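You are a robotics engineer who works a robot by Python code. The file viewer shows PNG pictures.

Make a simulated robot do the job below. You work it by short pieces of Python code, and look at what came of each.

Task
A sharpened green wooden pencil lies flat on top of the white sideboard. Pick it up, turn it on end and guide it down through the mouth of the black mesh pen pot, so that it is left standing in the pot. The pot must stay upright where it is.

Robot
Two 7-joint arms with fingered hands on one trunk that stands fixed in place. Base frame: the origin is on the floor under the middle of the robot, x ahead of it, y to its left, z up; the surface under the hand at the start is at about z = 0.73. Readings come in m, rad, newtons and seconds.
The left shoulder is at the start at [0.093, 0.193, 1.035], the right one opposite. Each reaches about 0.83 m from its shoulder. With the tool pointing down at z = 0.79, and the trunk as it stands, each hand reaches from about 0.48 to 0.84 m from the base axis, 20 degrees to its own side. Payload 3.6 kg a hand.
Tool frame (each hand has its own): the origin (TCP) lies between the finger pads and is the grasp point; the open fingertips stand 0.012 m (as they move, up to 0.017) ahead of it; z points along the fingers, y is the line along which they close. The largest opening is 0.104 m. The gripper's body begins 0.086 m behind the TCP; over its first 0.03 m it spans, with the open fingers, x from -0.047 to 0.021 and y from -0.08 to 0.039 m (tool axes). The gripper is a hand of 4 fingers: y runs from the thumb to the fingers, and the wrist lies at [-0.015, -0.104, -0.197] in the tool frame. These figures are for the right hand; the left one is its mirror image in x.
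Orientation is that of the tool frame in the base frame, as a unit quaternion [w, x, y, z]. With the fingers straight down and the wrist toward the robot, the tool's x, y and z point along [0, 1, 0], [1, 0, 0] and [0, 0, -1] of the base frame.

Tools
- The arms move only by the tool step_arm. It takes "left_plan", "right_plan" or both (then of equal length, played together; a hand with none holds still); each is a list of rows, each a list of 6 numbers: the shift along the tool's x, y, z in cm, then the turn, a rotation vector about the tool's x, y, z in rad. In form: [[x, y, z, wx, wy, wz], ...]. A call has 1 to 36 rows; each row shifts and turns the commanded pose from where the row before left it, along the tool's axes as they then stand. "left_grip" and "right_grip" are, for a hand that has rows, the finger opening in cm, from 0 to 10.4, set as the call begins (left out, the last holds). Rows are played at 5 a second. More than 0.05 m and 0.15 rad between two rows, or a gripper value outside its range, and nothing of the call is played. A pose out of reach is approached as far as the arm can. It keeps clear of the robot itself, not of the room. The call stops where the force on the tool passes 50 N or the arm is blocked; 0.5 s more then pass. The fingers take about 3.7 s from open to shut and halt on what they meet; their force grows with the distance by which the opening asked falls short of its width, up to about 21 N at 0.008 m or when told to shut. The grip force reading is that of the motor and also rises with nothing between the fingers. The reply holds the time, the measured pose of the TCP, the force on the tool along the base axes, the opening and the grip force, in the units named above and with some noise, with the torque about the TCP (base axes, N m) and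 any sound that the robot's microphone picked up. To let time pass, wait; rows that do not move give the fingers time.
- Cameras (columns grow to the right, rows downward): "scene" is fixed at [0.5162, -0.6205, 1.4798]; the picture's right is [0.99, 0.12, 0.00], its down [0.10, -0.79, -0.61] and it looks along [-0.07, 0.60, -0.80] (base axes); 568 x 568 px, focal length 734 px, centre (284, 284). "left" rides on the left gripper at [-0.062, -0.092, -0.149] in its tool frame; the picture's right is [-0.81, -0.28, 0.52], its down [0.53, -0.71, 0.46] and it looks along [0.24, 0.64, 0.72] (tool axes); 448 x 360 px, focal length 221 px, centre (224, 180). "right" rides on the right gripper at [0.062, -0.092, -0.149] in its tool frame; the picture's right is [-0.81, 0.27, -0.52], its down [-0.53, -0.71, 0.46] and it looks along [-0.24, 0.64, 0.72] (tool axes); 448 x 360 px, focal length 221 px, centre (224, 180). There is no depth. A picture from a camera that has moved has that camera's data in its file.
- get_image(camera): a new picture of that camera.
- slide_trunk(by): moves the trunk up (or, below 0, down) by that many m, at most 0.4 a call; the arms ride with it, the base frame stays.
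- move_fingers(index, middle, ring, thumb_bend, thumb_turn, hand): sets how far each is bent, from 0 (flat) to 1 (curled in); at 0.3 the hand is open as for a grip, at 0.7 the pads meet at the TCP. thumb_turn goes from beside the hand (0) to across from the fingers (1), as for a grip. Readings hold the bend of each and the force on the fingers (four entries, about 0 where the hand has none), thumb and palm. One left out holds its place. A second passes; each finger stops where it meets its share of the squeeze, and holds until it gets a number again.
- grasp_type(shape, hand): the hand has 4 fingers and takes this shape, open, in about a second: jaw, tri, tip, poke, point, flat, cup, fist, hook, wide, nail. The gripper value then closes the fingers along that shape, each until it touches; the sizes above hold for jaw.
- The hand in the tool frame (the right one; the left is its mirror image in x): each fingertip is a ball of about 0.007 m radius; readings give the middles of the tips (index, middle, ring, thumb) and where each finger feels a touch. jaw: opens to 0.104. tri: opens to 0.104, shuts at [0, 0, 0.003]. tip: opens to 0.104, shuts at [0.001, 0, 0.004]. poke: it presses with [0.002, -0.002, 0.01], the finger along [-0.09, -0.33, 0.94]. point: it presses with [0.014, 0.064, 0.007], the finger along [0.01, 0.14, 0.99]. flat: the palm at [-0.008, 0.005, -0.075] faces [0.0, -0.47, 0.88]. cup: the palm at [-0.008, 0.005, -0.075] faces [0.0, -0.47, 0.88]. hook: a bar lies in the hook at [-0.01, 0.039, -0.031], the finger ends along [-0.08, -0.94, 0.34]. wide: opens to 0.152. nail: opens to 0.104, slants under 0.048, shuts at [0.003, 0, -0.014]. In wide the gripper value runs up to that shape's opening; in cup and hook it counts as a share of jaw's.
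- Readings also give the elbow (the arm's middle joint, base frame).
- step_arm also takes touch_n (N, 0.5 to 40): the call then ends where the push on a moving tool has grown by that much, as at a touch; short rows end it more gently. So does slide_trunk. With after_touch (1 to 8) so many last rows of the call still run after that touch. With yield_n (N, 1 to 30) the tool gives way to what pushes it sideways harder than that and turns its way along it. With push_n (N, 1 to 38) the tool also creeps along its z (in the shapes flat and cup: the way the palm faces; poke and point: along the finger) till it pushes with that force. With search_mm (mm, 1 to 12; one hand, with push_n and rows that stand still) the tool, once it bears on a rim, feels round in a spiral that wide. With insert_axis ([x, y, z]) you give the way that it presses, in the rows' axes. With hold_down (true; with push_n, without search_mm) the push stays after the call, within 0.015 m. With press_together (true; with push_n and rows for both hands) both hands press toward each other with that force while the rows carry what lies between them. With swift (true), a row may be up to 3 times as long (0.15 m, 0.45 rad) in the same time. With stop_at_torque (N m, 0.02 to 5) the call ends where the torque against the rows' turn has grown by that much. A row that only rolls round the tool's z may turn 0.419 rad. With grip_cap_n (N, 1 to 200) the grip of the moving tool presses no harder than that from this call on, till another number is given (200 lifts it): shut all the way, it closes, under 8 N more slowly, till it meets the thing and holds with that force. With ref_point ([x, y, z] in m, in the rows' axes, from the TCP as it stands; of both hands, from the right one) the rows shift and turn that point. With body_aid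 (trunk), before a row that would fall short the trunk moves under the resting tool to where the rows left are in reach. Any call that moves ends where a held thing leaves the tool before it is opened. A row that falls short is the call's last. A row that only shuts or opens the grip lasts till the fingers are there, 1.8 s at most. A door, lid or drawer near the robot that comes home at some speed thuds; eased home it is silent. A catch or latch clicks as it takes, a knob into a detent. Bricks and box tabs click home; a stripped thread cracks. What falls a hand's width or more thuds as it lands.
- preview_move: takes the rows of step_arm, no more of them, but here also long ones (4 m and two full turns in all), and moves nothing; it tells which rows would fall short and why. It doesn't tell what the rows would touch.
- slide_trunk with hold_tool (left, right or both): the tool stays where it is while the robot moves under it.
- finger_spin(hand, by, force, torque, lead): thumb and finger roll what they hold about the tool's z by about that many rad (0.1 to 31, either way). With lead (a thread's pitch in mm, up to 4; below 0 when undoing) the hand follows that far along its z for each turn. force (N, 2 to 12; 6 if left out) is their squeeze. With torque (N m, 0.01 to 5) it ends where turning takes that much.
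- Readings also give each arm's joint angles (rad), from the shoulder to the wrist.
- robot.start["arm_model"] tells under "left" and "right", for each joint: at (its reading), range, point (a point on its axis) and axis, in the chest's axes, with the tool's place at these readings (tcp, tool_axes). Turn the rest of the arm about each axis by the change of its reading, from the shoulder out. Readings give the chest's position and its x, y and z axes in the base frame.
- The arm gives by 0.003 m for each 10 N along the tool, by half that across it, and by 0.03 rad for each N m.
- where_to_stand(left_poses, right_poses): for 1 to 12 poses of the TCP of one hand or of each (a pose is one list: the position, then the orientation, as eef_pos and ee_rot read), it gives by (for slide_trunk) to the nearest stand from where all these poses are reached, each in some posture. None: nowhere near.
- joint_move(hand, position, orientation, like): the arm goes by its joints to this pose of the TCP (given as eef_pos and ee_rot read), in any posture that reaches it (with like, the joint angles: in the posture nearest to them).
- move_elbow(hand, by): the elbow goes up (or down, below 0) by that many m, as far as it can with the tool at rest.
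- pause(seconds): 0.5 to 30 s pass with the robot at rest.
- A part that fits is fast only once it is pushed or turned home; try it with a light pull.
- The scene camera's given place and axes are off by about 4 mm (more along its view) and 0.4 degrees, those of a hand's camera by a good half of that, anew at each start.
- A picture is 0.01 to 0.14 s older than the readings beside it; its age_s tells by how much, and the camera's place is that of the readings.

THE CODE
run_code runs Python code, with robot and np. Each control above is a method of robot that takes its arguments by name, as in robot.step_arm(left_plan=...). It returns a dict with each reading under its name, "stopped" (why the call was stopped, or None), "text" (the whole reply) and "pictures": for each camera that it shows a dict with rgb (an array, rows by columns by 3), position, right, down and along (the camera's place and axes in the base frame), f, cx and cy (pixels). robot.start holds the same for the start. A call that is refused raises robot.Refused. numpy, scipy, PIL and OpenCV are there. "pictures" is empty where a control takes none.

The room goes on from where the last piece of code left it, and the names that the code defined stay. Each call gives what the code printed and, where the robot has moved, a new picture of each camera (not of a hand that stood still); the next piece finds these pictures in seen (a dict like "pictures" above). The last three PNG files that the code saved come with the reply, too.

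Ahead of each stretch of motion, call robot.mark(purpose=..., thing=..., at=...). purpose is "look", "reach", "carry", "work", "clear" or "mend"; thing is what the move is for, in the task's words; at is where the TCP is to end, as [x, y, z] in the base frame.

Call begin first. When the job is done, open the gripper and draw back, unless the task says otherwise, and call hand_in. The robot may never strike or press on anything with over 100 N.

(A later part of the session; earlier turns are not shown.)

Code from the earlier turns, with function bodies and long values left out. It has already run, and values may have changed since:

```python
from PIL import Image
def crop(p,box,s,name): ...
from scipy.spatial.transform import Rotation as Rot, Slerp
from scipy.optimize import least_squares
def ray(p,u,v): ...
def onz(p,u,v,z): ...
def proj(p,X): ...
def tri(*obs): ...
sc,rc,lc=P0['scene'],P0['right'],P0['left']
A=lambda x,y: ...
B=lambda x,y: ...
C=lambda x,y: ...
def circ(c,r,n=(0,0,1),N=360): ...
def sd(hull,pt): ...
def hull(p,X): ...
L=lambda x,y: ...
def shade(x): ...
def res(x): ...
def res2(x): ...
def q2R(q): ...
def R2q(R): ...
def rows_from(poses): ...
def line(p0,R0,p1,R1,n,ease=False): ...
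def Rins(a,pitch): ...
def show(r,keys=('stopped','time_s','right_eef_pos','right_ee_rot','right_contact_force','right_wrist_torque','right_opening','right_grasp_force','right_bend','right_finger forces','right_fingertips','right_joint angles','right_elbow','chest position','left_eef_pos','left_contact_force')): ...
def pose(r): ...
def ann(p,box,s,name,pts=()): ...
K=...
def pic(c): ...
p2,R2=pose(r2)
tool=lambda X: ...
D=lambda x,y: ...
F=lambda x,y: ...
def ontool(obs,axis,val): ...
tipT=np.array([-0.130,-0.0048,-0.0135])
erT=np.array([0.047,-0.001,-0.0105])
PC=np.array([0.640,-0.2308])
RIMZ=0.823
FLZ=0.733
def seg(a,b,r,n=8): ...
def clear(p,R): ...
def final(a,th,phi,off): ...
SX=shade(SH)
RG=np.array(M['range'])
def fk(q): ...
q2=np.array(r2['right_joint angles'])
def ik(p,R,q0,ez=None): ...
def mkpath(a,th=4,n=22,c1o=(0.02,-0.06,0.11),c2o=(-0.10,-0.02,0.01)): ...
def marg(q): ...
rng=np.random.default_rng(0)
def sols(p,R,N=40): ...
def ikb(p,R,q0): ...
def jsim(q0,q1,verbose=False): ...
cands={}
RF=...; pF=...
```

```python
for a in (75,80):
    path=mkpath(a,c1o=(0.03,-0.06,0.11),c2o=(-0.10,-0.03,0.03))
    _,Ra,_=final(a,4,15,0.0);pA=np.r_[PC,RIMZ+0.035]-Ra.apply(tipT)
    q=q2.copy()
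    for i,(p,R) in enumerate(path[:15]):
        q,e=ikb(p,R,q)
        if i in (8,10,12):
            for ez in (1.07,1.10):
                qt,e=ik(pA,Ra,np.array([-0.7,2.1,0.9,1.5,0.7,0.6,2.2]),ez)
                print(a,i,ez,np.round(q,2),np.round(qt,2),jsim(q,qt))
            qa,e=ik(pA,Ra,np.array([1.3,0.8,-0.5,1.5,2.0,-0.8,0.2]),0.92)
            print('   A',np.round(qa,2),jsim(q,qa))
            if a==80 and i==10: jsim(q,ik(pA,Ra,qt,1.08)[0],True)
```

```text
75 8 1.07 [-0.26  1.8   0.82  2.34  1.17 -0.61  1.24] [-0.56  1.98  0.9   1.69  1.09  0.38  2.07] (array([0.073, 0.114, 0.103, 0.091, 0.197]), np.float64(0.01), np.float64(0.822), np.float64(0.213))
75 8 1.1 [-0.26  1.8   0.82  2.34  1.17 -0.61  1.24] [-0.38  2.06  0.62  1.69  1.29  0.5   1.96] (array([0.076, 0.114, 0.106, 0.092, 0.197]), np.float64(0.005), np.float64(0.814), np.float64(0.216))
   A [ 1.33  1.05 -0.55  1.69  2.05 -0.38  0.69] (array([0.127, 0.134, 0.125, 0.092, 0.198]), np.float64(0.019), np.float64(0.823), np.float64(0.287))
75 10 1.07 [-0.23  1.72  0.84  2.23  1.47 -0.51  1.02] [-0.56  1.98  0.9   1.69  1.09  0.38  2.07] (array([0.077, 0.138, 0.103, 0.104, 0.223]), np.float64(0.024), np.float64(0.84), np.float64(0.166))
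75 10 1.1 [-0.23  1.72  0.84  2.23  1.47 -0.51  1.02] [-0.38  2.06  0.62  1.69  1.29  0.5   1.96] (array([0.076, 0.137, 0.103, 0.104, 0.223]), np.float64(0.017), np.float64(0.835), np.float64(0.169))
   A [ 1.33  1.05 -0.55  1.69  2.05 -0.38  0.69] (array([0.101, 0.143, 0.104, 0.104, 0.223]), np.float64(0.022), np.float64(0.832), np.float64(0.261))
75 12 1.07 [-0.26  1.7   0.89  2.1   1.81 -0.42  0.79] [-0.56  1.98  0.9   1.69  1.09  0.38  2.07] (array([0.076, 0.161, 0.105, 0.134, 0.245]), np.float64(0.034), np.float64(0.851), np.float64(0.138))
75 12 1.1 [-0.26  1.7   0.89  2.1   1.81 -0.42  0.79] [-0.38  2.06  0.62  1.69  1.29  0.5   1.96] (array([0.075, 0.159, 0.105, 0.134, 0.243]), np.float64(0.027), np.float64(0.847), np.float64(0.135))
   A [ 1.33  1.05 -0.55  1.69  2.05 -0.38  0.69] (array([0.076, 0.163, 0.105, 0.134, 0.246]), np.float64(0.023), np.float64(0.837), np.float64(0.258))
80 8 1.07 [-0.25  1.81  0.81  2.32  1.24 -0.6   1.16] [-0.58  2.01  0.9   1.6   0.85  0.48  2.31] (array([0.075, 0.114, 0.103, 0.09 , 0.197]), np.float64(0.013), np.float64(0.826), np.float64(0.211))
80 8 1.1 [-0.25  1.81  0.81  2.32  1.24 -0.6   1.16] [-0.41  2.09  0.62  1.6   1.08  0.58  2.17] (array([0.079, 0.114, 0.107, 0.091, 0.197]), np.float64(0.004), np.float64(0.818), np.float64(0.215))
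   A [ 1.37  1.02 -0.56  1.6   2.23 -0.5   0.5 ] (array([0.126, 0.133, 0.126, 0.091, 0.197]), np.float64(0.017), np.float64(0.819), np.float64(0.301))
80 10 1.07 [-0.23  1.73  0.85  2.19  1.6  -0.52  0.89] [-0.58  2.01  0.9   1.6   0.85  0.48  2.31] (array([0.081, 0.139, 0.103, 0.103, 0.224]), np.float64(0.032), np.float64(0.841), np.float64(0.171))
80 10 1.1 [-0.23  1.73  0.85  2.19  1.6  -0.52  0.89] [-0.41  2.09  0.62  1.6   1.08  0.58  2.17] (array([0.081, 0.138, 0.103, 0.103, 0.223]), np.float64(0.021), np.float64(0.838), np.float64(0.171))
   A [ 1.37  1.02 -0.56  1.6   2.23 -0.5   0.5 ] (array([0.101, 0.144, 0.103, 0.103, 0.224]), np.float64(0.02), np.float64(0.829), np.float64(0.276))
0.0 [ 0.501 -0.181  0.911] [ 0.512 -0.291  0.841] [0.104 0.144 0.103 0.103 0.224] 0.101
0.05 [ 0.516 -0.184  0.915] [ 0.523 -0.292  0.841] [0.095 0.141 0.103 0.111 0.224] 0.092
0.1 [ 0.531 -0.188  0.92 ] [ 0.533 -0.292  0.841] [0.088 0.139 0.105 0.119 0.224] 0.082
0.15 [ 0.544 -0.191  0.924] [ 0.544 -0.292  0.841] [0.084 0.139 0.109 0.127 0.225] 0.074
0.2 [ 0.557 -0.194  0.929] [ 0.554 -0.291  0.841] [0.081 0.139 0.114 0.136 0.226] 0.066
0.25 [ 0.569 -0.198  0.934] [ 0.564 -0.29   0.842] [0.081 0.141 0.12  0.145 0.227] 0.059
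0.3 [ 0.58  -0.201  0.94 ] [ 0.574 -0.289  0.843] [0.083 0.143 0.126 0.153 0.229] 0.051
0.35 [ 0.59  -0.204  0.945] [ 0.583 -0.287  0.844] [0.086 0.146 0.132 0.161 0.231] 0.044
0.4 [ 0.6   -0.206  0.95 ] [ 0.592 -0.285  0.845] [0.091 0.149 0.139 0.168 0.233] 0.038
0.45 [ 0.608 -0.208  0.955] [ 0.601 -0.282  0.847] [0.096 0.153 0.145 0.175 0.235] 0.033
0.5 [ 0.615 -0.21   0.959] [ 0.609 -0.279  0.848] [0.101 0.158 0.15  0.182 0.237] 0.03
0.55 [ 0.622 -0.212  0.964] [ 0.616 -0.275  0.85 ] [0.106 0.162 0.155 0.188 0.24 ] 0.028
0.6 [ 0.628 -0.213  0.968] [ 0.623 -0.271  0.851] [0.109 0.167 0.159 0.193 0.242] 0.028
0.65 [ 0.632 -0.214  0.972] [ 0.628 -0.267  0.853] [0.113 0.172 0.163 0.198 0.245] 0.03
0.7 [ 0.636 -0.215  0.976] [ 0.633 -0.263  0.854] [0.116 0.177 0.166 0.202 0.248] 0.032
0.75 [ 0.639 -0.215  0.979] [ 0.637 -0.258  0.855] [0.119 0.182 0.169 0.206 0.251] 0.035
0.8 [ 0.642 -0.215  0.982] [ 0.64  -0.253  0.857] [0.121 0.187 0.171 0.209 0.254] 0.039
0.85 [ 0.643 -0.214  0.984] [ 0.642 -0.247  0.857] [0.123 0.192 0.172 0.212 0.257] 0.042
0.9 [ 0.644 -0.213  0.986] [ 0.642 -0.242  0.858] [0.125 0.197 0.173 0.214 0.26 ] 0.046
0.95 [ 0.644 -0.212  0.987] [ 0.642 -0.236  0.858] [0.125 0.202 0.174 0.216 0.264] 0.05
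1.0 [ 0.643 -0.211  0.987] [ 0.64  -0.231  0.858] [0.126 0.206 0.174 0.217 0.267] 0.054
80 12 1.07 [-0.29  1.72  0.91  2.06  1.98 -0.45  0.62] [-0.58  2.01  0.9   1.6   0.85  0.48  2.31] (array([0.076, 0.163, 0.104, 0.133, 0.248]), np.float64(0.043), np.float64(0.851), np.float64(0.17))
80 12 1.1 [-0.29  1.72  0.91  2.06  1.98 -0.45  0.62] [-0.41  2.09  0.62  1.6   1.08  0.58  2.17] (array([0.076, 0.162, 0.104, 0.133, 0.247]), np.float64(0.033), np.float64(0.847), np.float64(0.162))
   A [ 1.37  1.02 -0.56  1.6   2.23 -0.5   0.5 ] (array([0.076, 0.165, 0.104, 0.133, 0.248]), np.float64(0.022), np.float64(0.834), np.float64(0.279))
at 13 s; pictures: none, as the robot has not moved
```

```python
a_=80
_,Ra,_=final(a_,4,15,0.0);pA=np.r_[PC,RIMZ+0.035]-Ra.apply(tipT)
n=13;u=np.linspace(0,1,n+1);ts=0.55*(0.4*u+0.6*(3*u**2-2*u**3))
sl=Slerp([0,1],Rot.concatenate([R2,Ra]));c1=p2+[0.035,-0.07,0.115];c2=pA+[-0.10,-0.04,0.03]
path=[((1-t)**3*p2+3*(1-t)**2*t*c1+3*(1-t)*t*t*c2+t**3*pA,sl(t)) for t in ts]
rows=rows_from(path)
pv=robot.preview_move(right_plan=rows)['text'];print(pv)
print('lamp',min(np.linalg.norm(SX-(p+R.apply(x)),axis=1).min() for p,R in path for x in (erT,[0.062,-0.092,-0.149],[0.02,0.03,-0.04],[0.02,0.03,-0.1])))
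assert pv.startswith('every')
robot.mark(purpose='carry',thing='green pencil',at=[float(v) for v in pA])
r=robot.step_arm(right_plan=rows)
show(r,K+('right_joint angles','right_elbow','chest position'))
r3=r;q3=np.array(r['right_joint angles'])
for ez in (1.06,1.08,1.10):
    qt,e=ik(pA,Ra,np.array([-0.7,2.1,0.9,1.5,0.7,0.6,2.2]),ez);print(np.round(qt,2),jsim(q3,qt))
```

```text
every row is in reach
right fingertips at the last pose, as now bent (base frame): [[0.535, -0.214, 0.958], [0.523, -0.255, 0.976], [0.523, -0.272, 0.969], [0.517, -0.216, 0.956]]
lamp 0.07613793703184134
stopped None
time_s 15.7
right_eef_pos [0.5299, -0.2051, 0.9457]
right_ee_rot [-0.256, 0.622, 0.669, 0.316]
right_contact_force [0.0, 0.1, 0.5]
right_mean force None
right_finger forces [3.9, 0.0, 0.0, 0.0, 3.6, 0.0]
right_grasp_force 5.1
right_opening 0.0027
right_fingertips [[0.0044, 0.0084, -0.0138], [-0.0099, -0.0027, -0.0579], [-0.0248, -0.0046, -0.0649], [0.0033, -0.0102, -0.0151]]
right_touch [[0.0021, 0.003, -0.0111], None, None, [0.0031, -0.0041, -0.0114]]
right_joint angles [-0.19, 1.728, 0.822, 2.037, 2.019, -0.468, 0.581]
right_elbow [0.1559, -0.4973, 1.0658]
chest position [0.0781, 0.0005, 1.0453]
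[-0.66  1.98  1.01  1.6   0.75  0.45  2.38] (array([0.077, 0.167, 0.107, 0.138, 0.252]), np.float64(0.047), np.float64(0.857), np.float64(0.179))
[-0.52  2.03  0.81  1.6   0.93  0.51  2.26] (array([0.077, 0.166, 0.107, 0.138, 0.252]), np.float64(0.043), np.float64(0.855), np.float64(0.174))
[-0.41  2.09  0.62  1.6   1.08  0.58  2.17] (array([0.077, 0.165, 0.107, 0.138, 0.251]), np.float64(0.038), np.float64(0.852), np.float64(0.169))
at 16 s; pictures: scene, right
```

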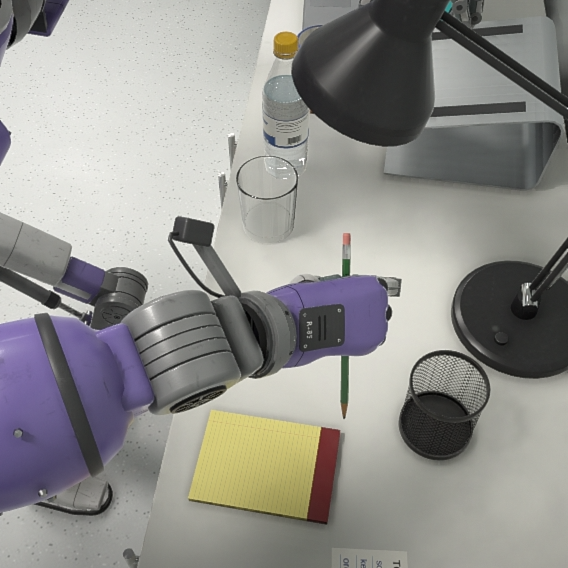

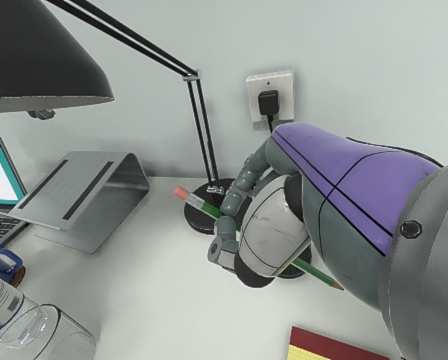

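```python
P3=dict(seen)
qt,e=ik(pA,Ra,np.array([-0.7,2.1,0.9,1.5,0.7,0.6,2.2]),1.095)
r=robot.joint_move(hand='right',position=[float(v) for v in pA],orientation=R2q(Ra),like=[float(v) for v in qt])
show(r,K+('right_joint angles','right_elbow','chest position'))
r4=r;p4,R4=pose(r);rc4,sc4=pic('right'),pic('scene')
pts=[p4+R4.apply(tipT),p4+R4.apply(erT),np.r_[PC,RIMZ],np.r_[PC,FLZ]]+list(circ([*PC,RIMZ],0.0395,N=13))
ann(rc4,(160,120,448,360),4,'a.png',pts);ann(sc4,(368,230,568,480),4,'b.png',pts)
```

```text
Traceback (most recent call last):
  File "code21", line 4, in <module>
    r=robot.joint_move(hand='right',position=[float(v) for v in pA],orientation=R2q(Ra),like=[float(v) for v in qt])
Refused: it found no way there; nothing moved
at 16 s; pictures: scene
```

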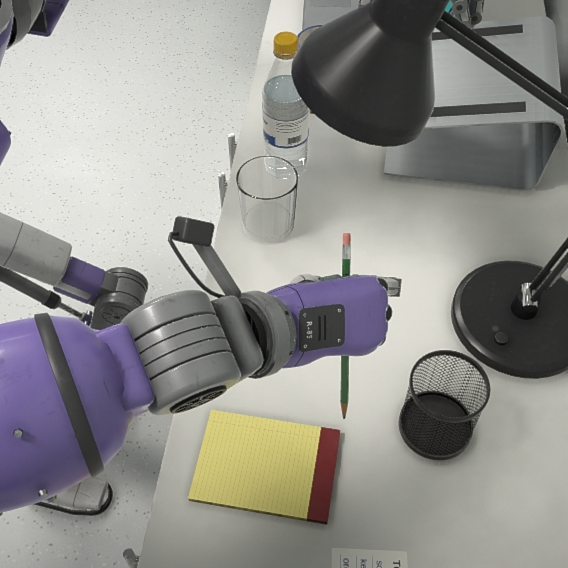

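```python
p3,R3=pose(r3)
for a in (65,75,80,90):
    _,Ra,_=final(a,4,15,0.0);pA=np.r_[PC,RIMZ+0.03]-Ra.apply(tipT)
    pF,RF,_=final(a,17,15,0.027);pB=pF+RF.apply([0.02,-0.02,-0.11])
    full=line(p3,R3,pA,Ra,14,True)+line(pA,Ra,pF,RF,10)[1:]+line(pF,RF,pB,RF,5)[1:]
    pv=robot.preview_move(right_plan=rows_from(full))
    print(a,pv['text'].split('\n')[0])
print({k:v for k,v in pv.items() if k!='pictures'})
```

```text
65 every row is in reach
75 right hand would fall short: row 11, 12, 14, 18, 22 (row 11: joint 1, 5 at its end (1 is at the shoulder); short by 0.004 m and 0.035 rad; another posture of the arm reaches the last pose; with body_aid the robot looks for a place from which the rows are in reach)
80 right hand would fall short: row 11, 12, 15, 19, 23 (row 11: joint 1, 5 at its end (1 is at the shoulder); short by 0.006 m and 0.052 rad; another posture of the arm reaches the last pose; with body_aid the robot looks for a place from which the rows are in reach)
90 right hand would fall short: row 11, 12, 13, 15, 19, 23 (row 11: joint 1, 5 at its end (1 is at the shoulder); short by 0.008 m and 0.052 rad; another posture of the arm reaches the last pose; with body_aid the robot looks for a place from which the rows are in reach)
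{'stopped': None, 'text': 'right hand would fall short: row 11, 12, 13, 15, 19, 23 (row 11: joint 1, 5 at its end (1 is at the shoulder); short by 0.008 m and 0.052 rad; another posture of the arm reaches the last pose; with body_aid the robot looks for a place from which the rows are in reach)\nright fingertips at the last pose, as now bent (base frame): [[0.616, -0.298, 0.908], [0.605, -0.343, 0.906], [0.605, -0.355, 0.893], [0.598, -0.3, 0.906]]', 'right hand would fall short': 'row 11, 12, 13, 15, 19, 23 (row 11: joint 1, 5 at its end (1 is at the shoulder); short by 0.008 m and 0.052 rad; another posture of the arm reaches the last pose; with body_aid the robot looks for a place from which the rows are in reach)', 'right fingertips at the last pose, as now bent (base frame)': [[0.616, -0.298, 0.908], [0.605, -0.343, 0.906], [0.605, -0.355, 0.893], [0.598, -0.3, 0.906]]}
at 16 s; pictures: scene
```

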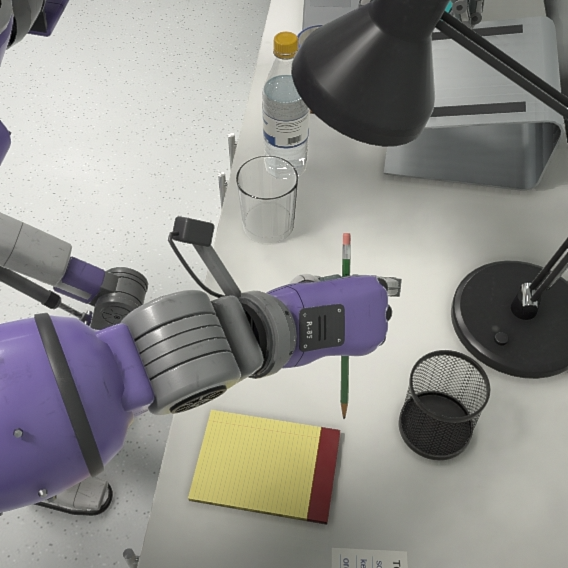

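```python
def jpath(q0,q1,P0_,P1_,n):
    u=np.linspace(0,1,n+1);ts=0.4*u+0.6*(3*u**2-2*u**3)
    f0=fk(q0);f1=fk(q1);out=[]
    d0=P0_[0]-f0[0];d1=P1_[0]-f1[0];e0=(P0_[1]*f0[1].inv()).as_rotvec();e1=(P1_[1]*f1[1].inv()).as_rotvec()
    for t in ts:
        p,R,_=fk(q0+(q1-q0)*t);out.append((p+d0*(1-t)+d1*t,Rot.from_rotvec(e0*(1-t)+e1*t)*R))
    return out
def simb(full,q):
    es=[];jump=0;qs=[]
    for p,R in full:
        qn,e=ikb(p,R,q);jump=max(jump,np.abs(qn-q).max());q=qn;es.append(e);qs.append(q)
    return qs,round(max(es),3),round(jump,2)
for a in (60,65,70,75,85):
    _,Ra,_=final(a,4,15,0.0);pA=np.r_[PC,RIMZ+0.03]-Ra.apply(tipT)
    pF,RF,_=final(a,17,15,0.027);pB=pF+RF.apply([0.02,-0.02,-0.11])
    rest=line(pA,Ra,pF,RF,10)[1:]+line(pF,RF,pB,RF,5)[1:]
    for ez in (None,1.06,1.09):
        if ez is None:
            if a>70: continue
            pa=line(p3,R3,pA,Ra,14,True)
        else:
            qt,e=ik(pA,Ra,np.array([-0.6,2.0,0.9,1.7,1.5,0.4,1.7]),ez);pa=jpath(q3,qt,(p3,R3),(pA,Ra),14)
        qs,e,j=simb(pa+rest,q3)
        print(a,ez,robot.preview_move(right_plan=rows_from(pa+rest))['text'].split('\n')[0][:110],'| mine',e,j,np.round(qs[14],2),np.round(qs[24],2),'tipz',round(min((p+R.apply(tipT))[2] for p,R in pa),3))
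```

```text
60 None every row is in reach | mine 0.0 0.08 [-0.67  1.92  1.05  1.9   2.34  0.36  0.78] [-0.84  2.09  0.94  1.8   2.29  0.52  0.65] tipz 0.849
60 1.06 every row is in reach | mine 0.0 0.09 [-0.62  1.93  0.98  1.9   2.31  0.38  0.82] [-0.8   2.11  0.88  1.8   2.28  0.54  0.69] tipz 0.853
60 1.09 every row is in reach | mine 0.0 0.1 [-0.49  1.97  0.82  1.9   2.25  0.43  0.93] [-0.7   2.16  0.73  1.8   2.26  0.6   0.79] tipz 0.851
65 None every row is in reach | mine 0.002 0.35 [-1.15  1.88  1.63  1.83  2.21  0.13  0.78] [-1.15  2.02  1.36  1.75  2.13  0.29  0.64] tipz 0.849
65 1.06 every row is in reach | mine 0.0 0.22 [-0.82  1.9   1.23  1.83  1.98  0.23  1.09] [-0.93  2.05  1.06  1.75  2.06  0.39  0.81] tipz 0.85
65 1.09 every row is in reach | mine 0.0 0.2 [-0.64  1.93  1.    1.83  1.93  0.3   1.19] [-0.79  2.1   0.86  1.75  2.04  0.47  0.91] tipz 0.847
70 None right hand would fall short: row 12, 14, 18, 20, 23 (row 12: joint 1, 5 at its end (1 is at the shoulder); sho | mine 0.078 1.42 [-1.15  1.89  1.69  1.78  2.86 -0.04  0.13] [-1.03  2.03  1.2   1.7   1.67  0.29  1.14] tipz 0.849
70 1.06 every row is in reach | mine 0.002 0.87 [-0.81  1.91  1.22  1.76  1.33  0.23  1.74] [-1.05  2.03  1.23  1.7   1.67  0.28  1.14] tipz 0.85
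70 1.09 every row is in reach | mine 0.002 0.27 [-0.69  1.93  1.07  1.76  1.4   0.27  1.7 ] [-0.92  2.06  1.05  1.7   1.7   0.35  1.16] tipz 0.847
75 1.06 every row is in reach | mine 0.131 0.53 [-1.15  1.91  1.71  1.71  2.86 -0.18  0.12] [-1.15  2.    1.48  1.69  2.86 -0.05 -0.12] tipz 0.853
75 1.09 every row is in reach | mine 0.131 0.53 [-1.15  1.91  1.71  1.71  2.86 -0.18  0.12] [-1.15  2.    1.48  1.69  2.86 -0.05 -0.12] tipz 0.85
85 1.06 every row is in reach | mine 0.001 0.37 [-0.37  2.21  0.46  1.51  1.1   0.78  2.23] [-0.64  2.26  0.55  1.49  1.19  0.71  1.84] tipz 0.853
85 1.09 every row is in reach | mine 0.001 0.45 [-0.37  2.21  0.46  1.51  1.1   0.78  2.23] [-0.64  2.26  0.55  1.49  1.19  0.71  1.84] tipz 0.853
at 16 s; pictures: scene
```

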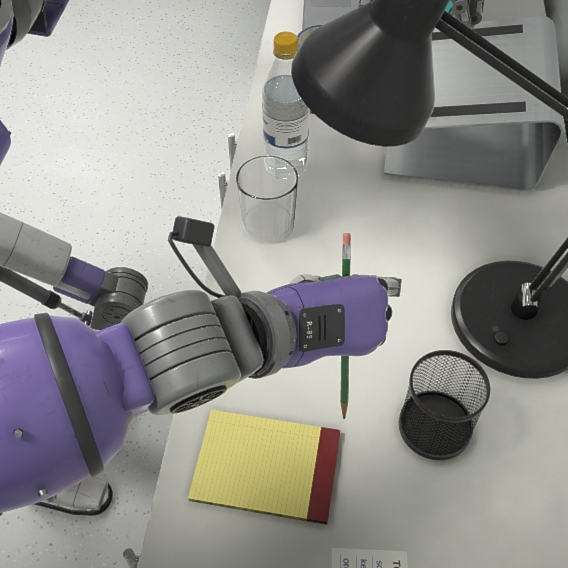

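```python
a_=60
_,Ra,_=final(a_,4,15,0.0);pA=np.r_[PC,RIMZ+0.03]-Ra.apply(tipT)
qt,e=ik(pA,Ra,np.array([-0.6,2.0,0.9,1.7,1.5,0.4,1.7]),1.06);pa=jpath(q3,qt,(p3,R3),(pA,Ra),12)
lam=min(np.linalg.norm(SX-(p+R.apply(x)),axis=1).min() for p,R in pa for x in (erT,[0.062,-0.092,-0.149],[0.02,0.03,-0.04],[0.02,0.03,-0.1]))
rows=rows_from(pa);pv=robot.preview_move(right_plan=rows)['text'];print(lam,pv)
assert lam>0.05 and pv.startswith('every')
robot.mark(purpose='carry',thing='green pencil',at=[float(v) for v in pA])
r=robot.step_arm(right_plan=rows)
show(r,K+('right_joint angles','right_elbow','chest position'))
r4=r;p4,R4=pose(r);rc4,sc4=pic('right'),pic('scene')
pts=[p4+R4.apply(tipT),p4+R4.apply(erT),np.r_[PC,RIMZ],np.r_[PC,FLZ]]+list(circ([*PC,RIMZ],0.0395,N=13))
ann(rc4,(160,120,448,360),4,'a.png',pts);ann(sc4,(368,230,568,480),4,'b.png',pts)
```

```text
0.06480448321106866 every row is in reach
right fingertips at the last pose, as now bent (base frame): [[0.648, -0.23, 0.986], [0.617, -0.263, 0.975], [0.611, -0.27, 0.959], [0.632, -0.222, 0.985]]
stopped None
time_s 18.6
right_eef_pos [0.649, -0.2139, 0.9817]
right_ee_rot [-0.333, 0.62, 0.372, 0.605]
right_contact_force [0.1, 0.0, -0.8]
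right_mean force None
right_finger forces [4.6, 0.0, 0.1, 0.0, 4.5, 0.0]
right_grasp_force 4.8
right_opening 0.0024
right_fingertips [[0.0036, 0.0068, -0.0128], [-0.0099, -0.0027, -0.0579], [-0.0248, -0.0046, -0.0649], [0.0033, -0.0102, -0.0151]]
right_touch [[0.0018, 0.0016, -0.0099], None, None, [0.0028, -0.0051, -0.0127]]
right_joint angles [-0.637, 1.925, 1.002, 1.899, 2.318, 0.377, 0.815]
right_elbow [0.2205, -0.4744, 1.0564]
chest position [0.0781, 0.0004, 1.0453]
at 19 s; pictures: scene, right, a.png, b.png
```

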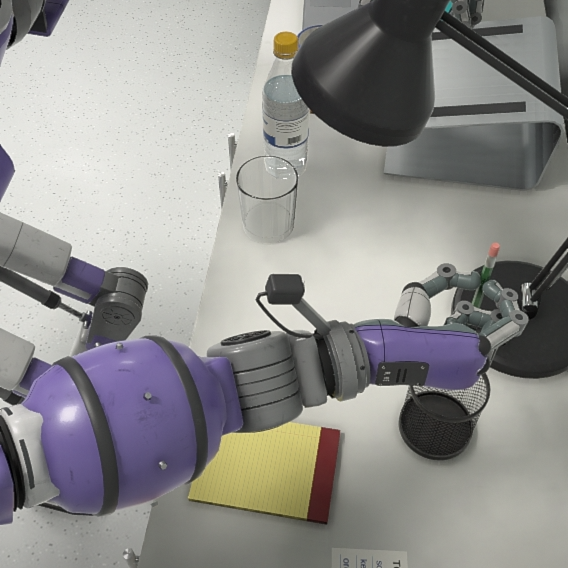

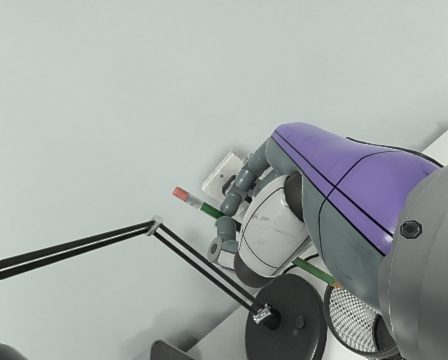

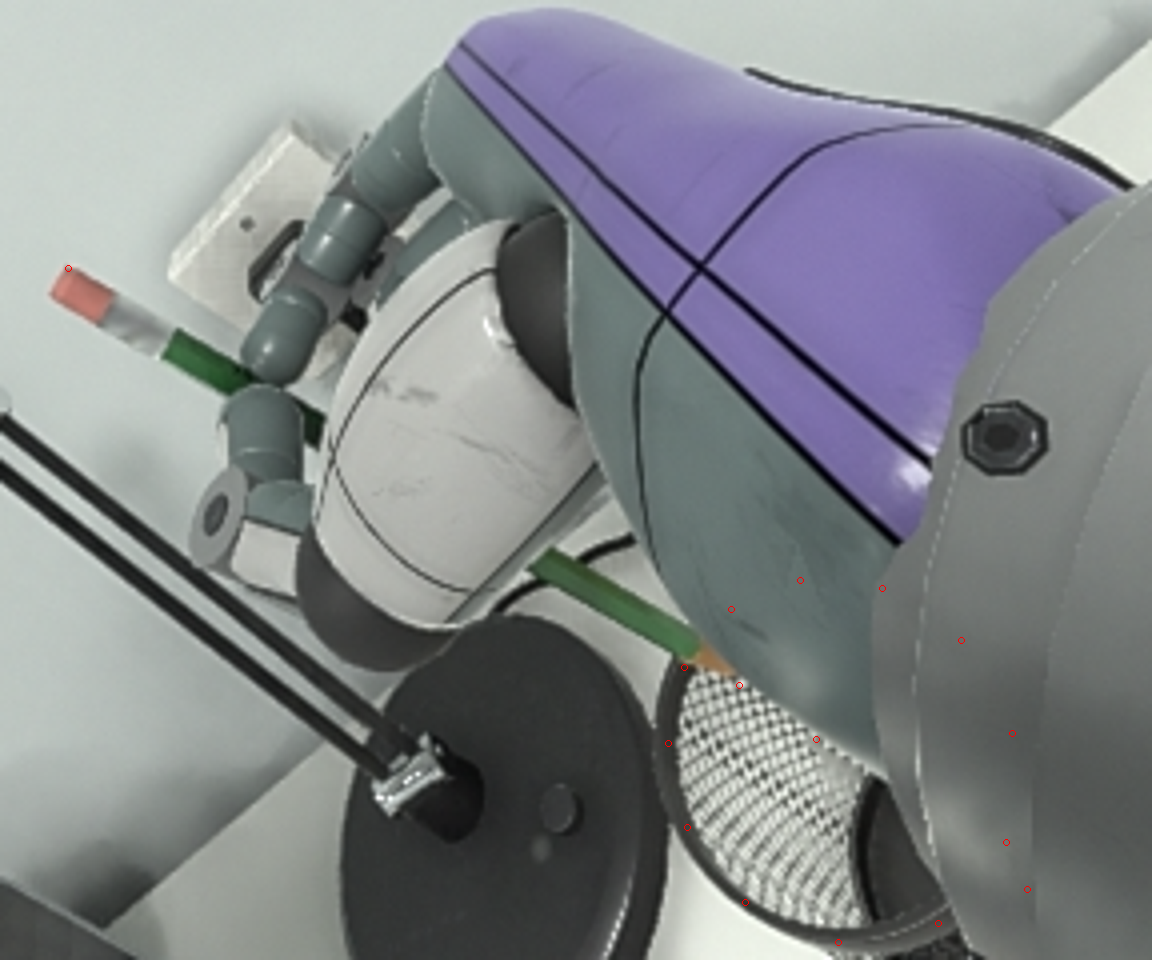

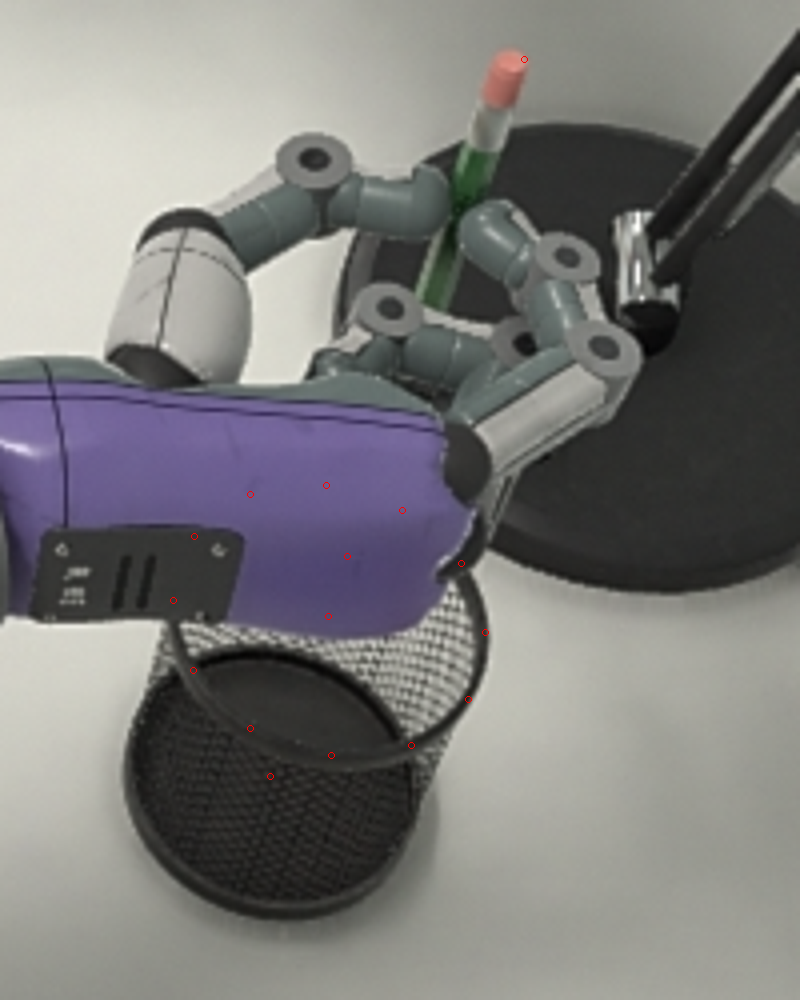

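```python
pF,RF,tipF=final(a_,17,15,0.027)
tipA=np.r_[PC,RIMZ+0.03];tipE=tipF+[0,0,0.007]
n=13;u=np.linspace(0,1,n+1);ts=0.4*u+0.6*(3*u**2-2*u**3)
sl=Slerp([0,1],Rot.concatenate([Ra,RF]));pa=[]
for t in ts:
    s=np.clip((t-0.35)/0.6,0,1);R=sl(3*s*s-2*s**3);tp=tipA+(tipE-tipA)*t;pa.append((tp-R.apply(tipT),R))
last=line(pa[-1][0],RF,pF-[0,0,0.002],RF,6)
print([round(clear(*x),3) for x in pa+last])
pv=robot.preview_move(right_plan=rows_from(pa+last[1:]))['text'];print(pv);assert pv.startswith('every')
robot.mark(purpose='carry',thing='green pencil into the pen pot',at=[float(v) for v in pF])
r=robot.step_arm(right_plan=rows_from(pa))
show(r,('stopped','right_eef_pos','right_contact_force','right_finger forces'))
if r['stopped'] is None and np.linalg.norm(r['right_contact_force'])<2:
    r=robot.step_arm(right_plan=rows_from(last),touch_n=1.2)
show(r,K+('right_joint angles',))
r5=r;p5,R5=pose(r);rc5,sc5=pic('right'),pic('scene');print('tip',p5+R5.apply(tipT))
pts=[p5+R5.apply(tipT),p5+R5.apply(erT)]+list(circ([*PC,RIMZ],0.0395,N=13))
ann(rc5,(160,120,448,360),4,'a.png',pts);ann(sc5,(368,230,568,480),4,'b.png',pts)
```

```text
[np.float64(0.119), np.float64(0.114), np.float64(0.108), np.float64(0.1), np.float64(0.091), np.float64(0.081), np.float64(0.07), np.float64(0.061), np.float64(0.052), np.float64(0.043), np.float64(0.035), np.float64(0.027), np.float64(0.021), np.float64(0.017), np.float64(0.017), np.float64(0.015), np.float64(0.014), np.float64(0.012), np.float64(0.011), np.float64(0.009), np.float64(0.008)]
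every row is in reach
right fingertips at the last pose, as now bent (base frame): [[0.655, -0.201, 0.86], [0.625, -0.235, 0.858], [0.618, -0.245, 0.845], [0.64, -0.194, 0.858]]
stopped None
right_eef_pos [0.6536, -0.1866, 0.8601]
right_contact_force [0.7, 0.3, 0.3]
right_finger forces [4.7, 0.0, 0.0, 0.0, 4.5, 0.0]
stopped None
time_s 23.1
right_eef_pos [0.6551, -0.1871, 0.8503]
right_ee_rot [-0.277, 0.67, 0.426, 0.541]
right_contact_force [0.0, 0.0, 0.6]
right_mean force None
right_finger forces [4.8, 0.0, 0.0, 0.1, 4.5, 0.0]
right_grasp_force 4.9
right_opening 0.0024
right_fingertips [[0.0036, 0.0068, -0.0128], [-0.0099, -0.0027, -0.0579], [-0.0248, -0.0046, -0.0649], [0.0033, -0.0102, -0.0151]]
right_touch [[0.0023, 0.0029, -0.0102], None, None, [0.003, -0.0059, -0.0121]]
right_joint angles [-0.81, 2.112, 0.878, 1.794, 2.26, 0.55, 0.716]
tip [ 0.6376 -0.2313  0.7284]
at 23 s; pictures: scene, right, a.png, b.png
```

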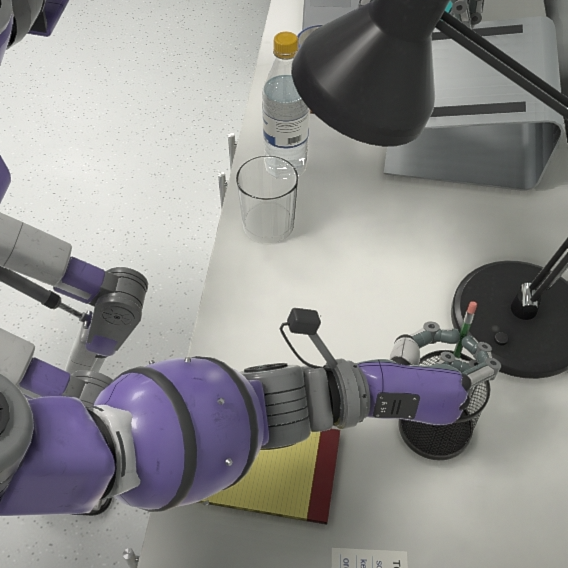

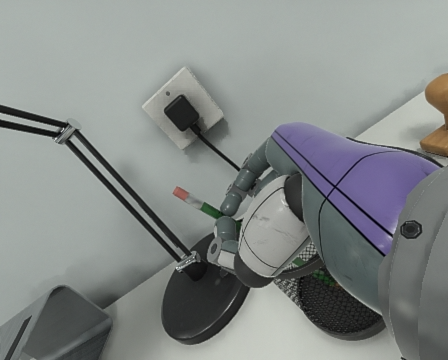

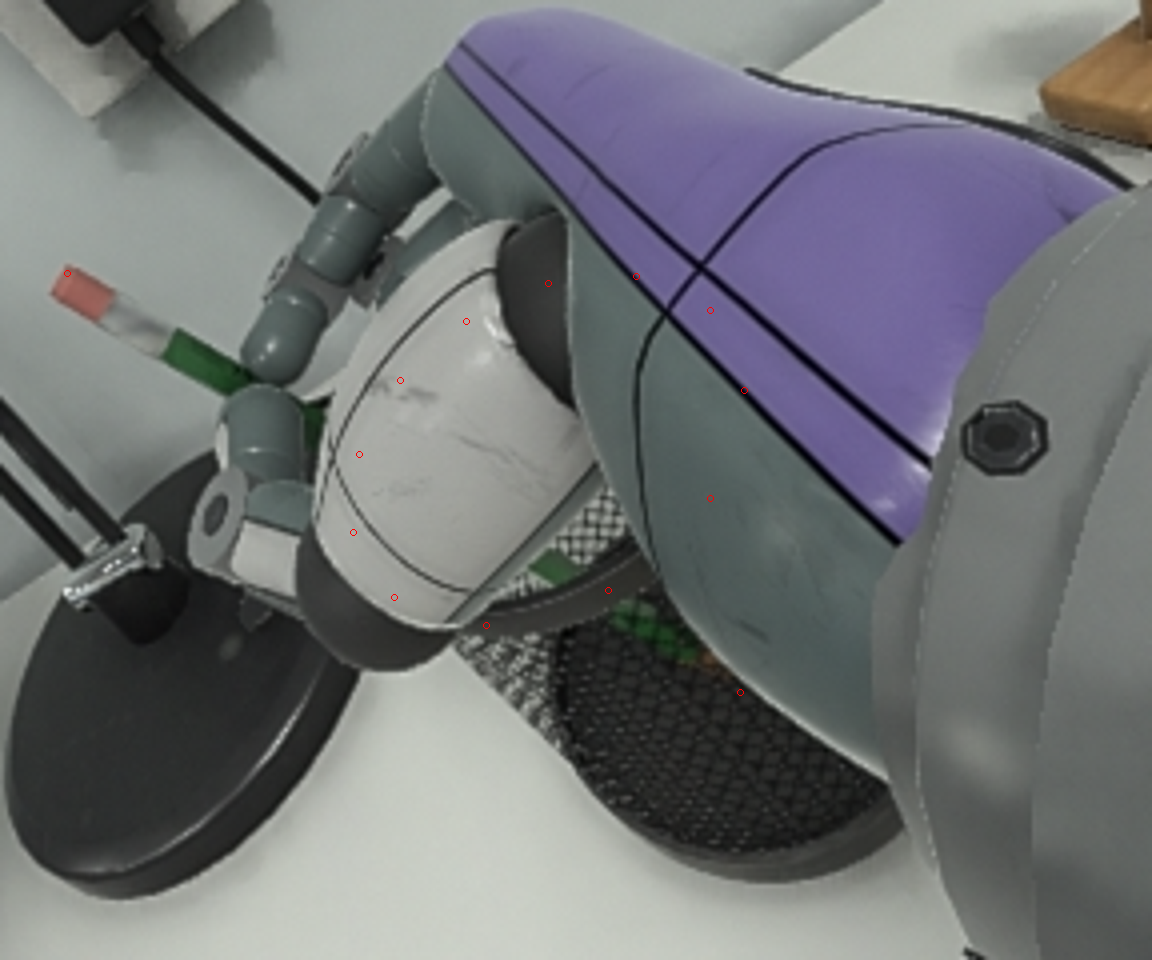

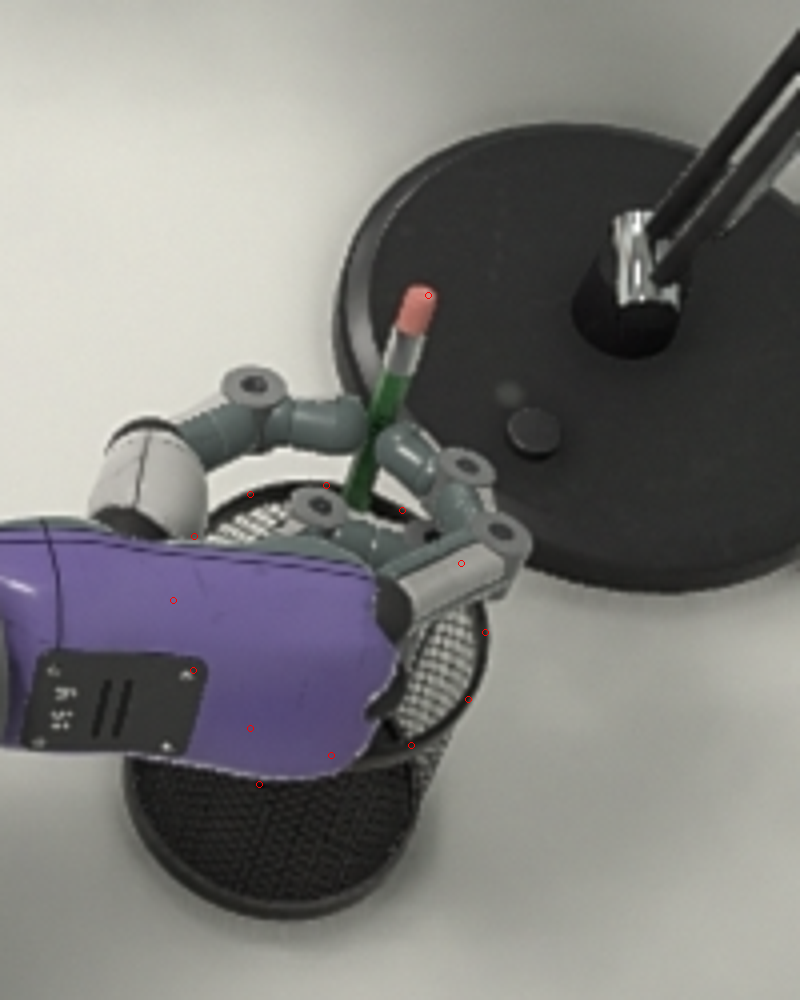

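```python
pB=pF+RF.apply([0.045,-0.025,-0.115])
robot.mark(purpose='clear',thing='green pencil',at=[float(v) for v in pB])
r=robot.step_arm(right_plan=[[0]*6],right_grip=3.2)
show(r,K);print([l for l in r['text'].split('\n') if 'sound' in l or 'heard' in l])
r6=r;ann(pic('right'),(160,120,448,360),4,'a.png');ann(pic('scene'),(368,230,568,480),4,'b.png')
```

```text
stopped None
time_s 24.5
right_eef_pos [0.655, -0.1869, 0.8504]
right_ee_rot [-0.278, 0.67, 0.426, 0.541]
right_contact_force [0.2, -0.7, 1.4]
right_mean force [0.16, -0.03, 0.12]
right_finger forces [0.1, 0.0, 0.1, 0.1, 0.0, 0.0]
right_grasp_force 0.1
right_opening 0.0316
right_fingertips [[0.002, 0.0238, -0.0139], [-0.0088, -0.0038, -0.0485], [-0.0258, -0.0066, -0.0563], [0.0023, -0.025, -0.0142]]
right_touch None
[]
at 25 s; pictures: scene, right, a.png, b.png
```

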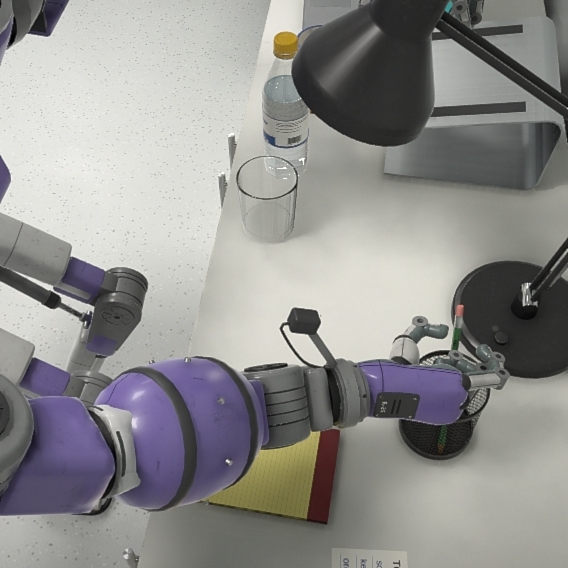

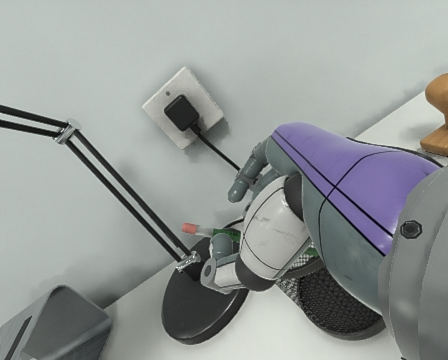

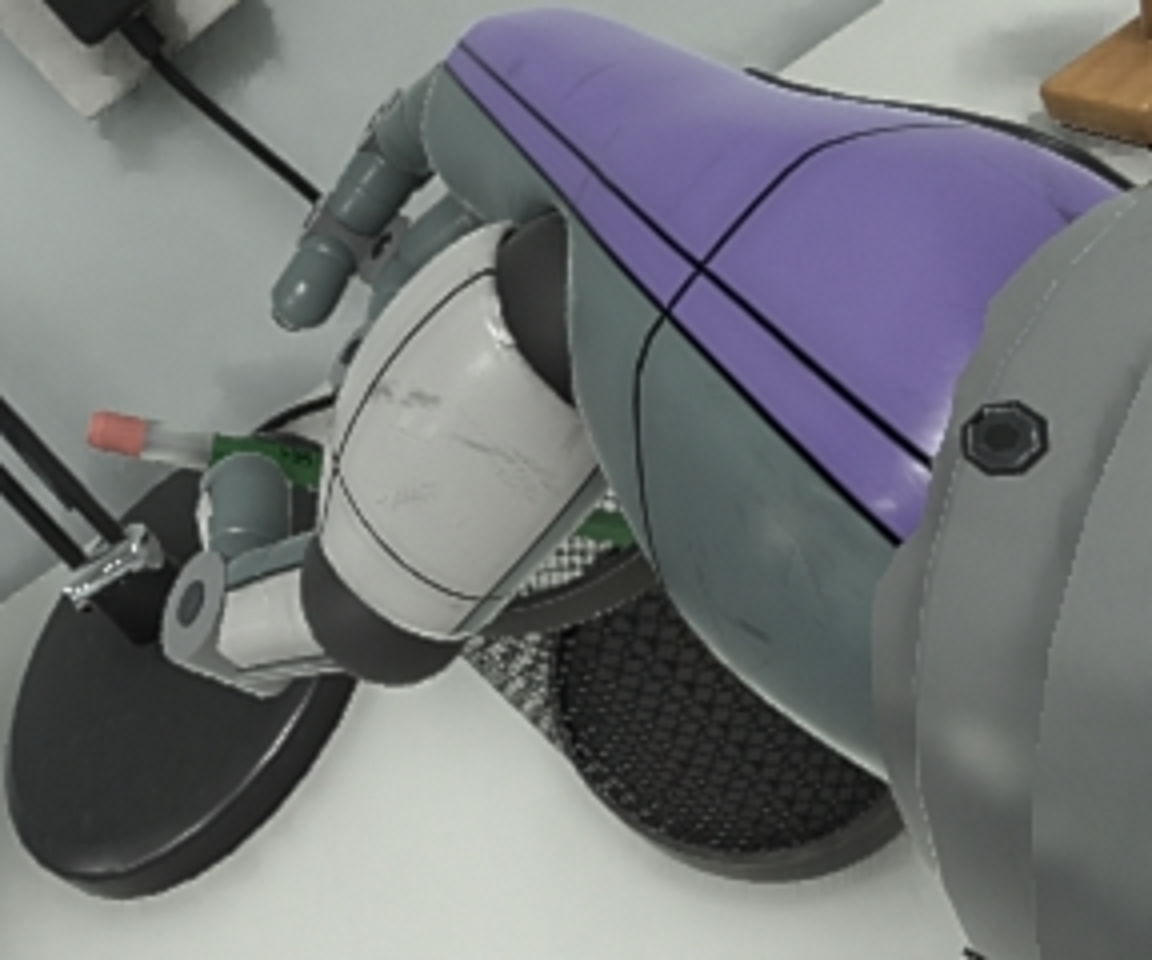

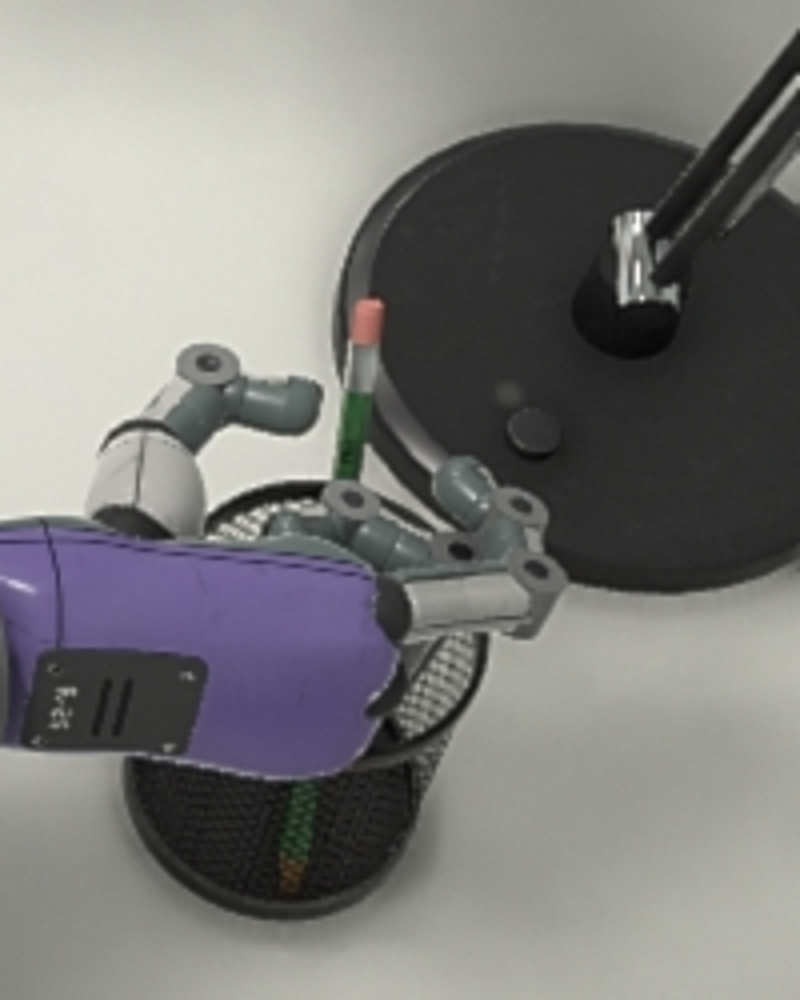

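```python
p6,R6=pose(r6);pB=p6+R6.apply([0.045,-0.025,-0.125])
rows=rows_from(line(p6,R6,pB,R6,9,True));pv=robot.preview_move(right_plan=rows)['text'];print(pB,pv);assert pv.startswith('every')
robot.mark(purpose='clear',thing='green pencil',at=[float(v) for v in pB])
r=robot.step_arm(right_plan=rows,right_grip=8)
show(r,K)
rc7,sc7=pic('right'),pic('scene')
pts=list(circ([*PC,RIMZ],0.0395,N=13))
ann(rc7,(120,120,408,360),4,'a.png',pts);ann(sc7,(368,230,568,480),4,'b.png',pts)
Image.fromarray(np.hstack([sc['rgb'],sc7['rgb']])).save('c.png')
```

```text
[ 0.5746 -0.2668  0.924 ] every row is in reach
right fingertips at the last pose, as now bent (base frame): [[0.589, -0.288, 0.934], [0.547, -0.307, 0.929], [0.54, -0.316, 0.916], [0.547, -0.267, 0.929]]
stopped None
time_s 26.8
right_eef_pos [0.5759, -0.2674, 0.925]
right_ee_rot [-0.278, 0.67, 0.426, 0.541]
right_contact_force [0.1, -0.6, 0.8]
right_mean force None
right_finger forces [0.0, 0.1, 0.0, 0.0, 0.0, 0.1]
right_grasp_force 0.1
right_opening 0.0799
right_fingertips [[0.0002, 0.0477, 0.0042], [-0.0093, -0.0037, -0.0466], [-0.0258, -0.0066, -0.0563], [-0.0005, -0.0481, 0.0029]]
right_touch None
at 27 s; pictures: scene, right, a.png, b.png, c.png
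```

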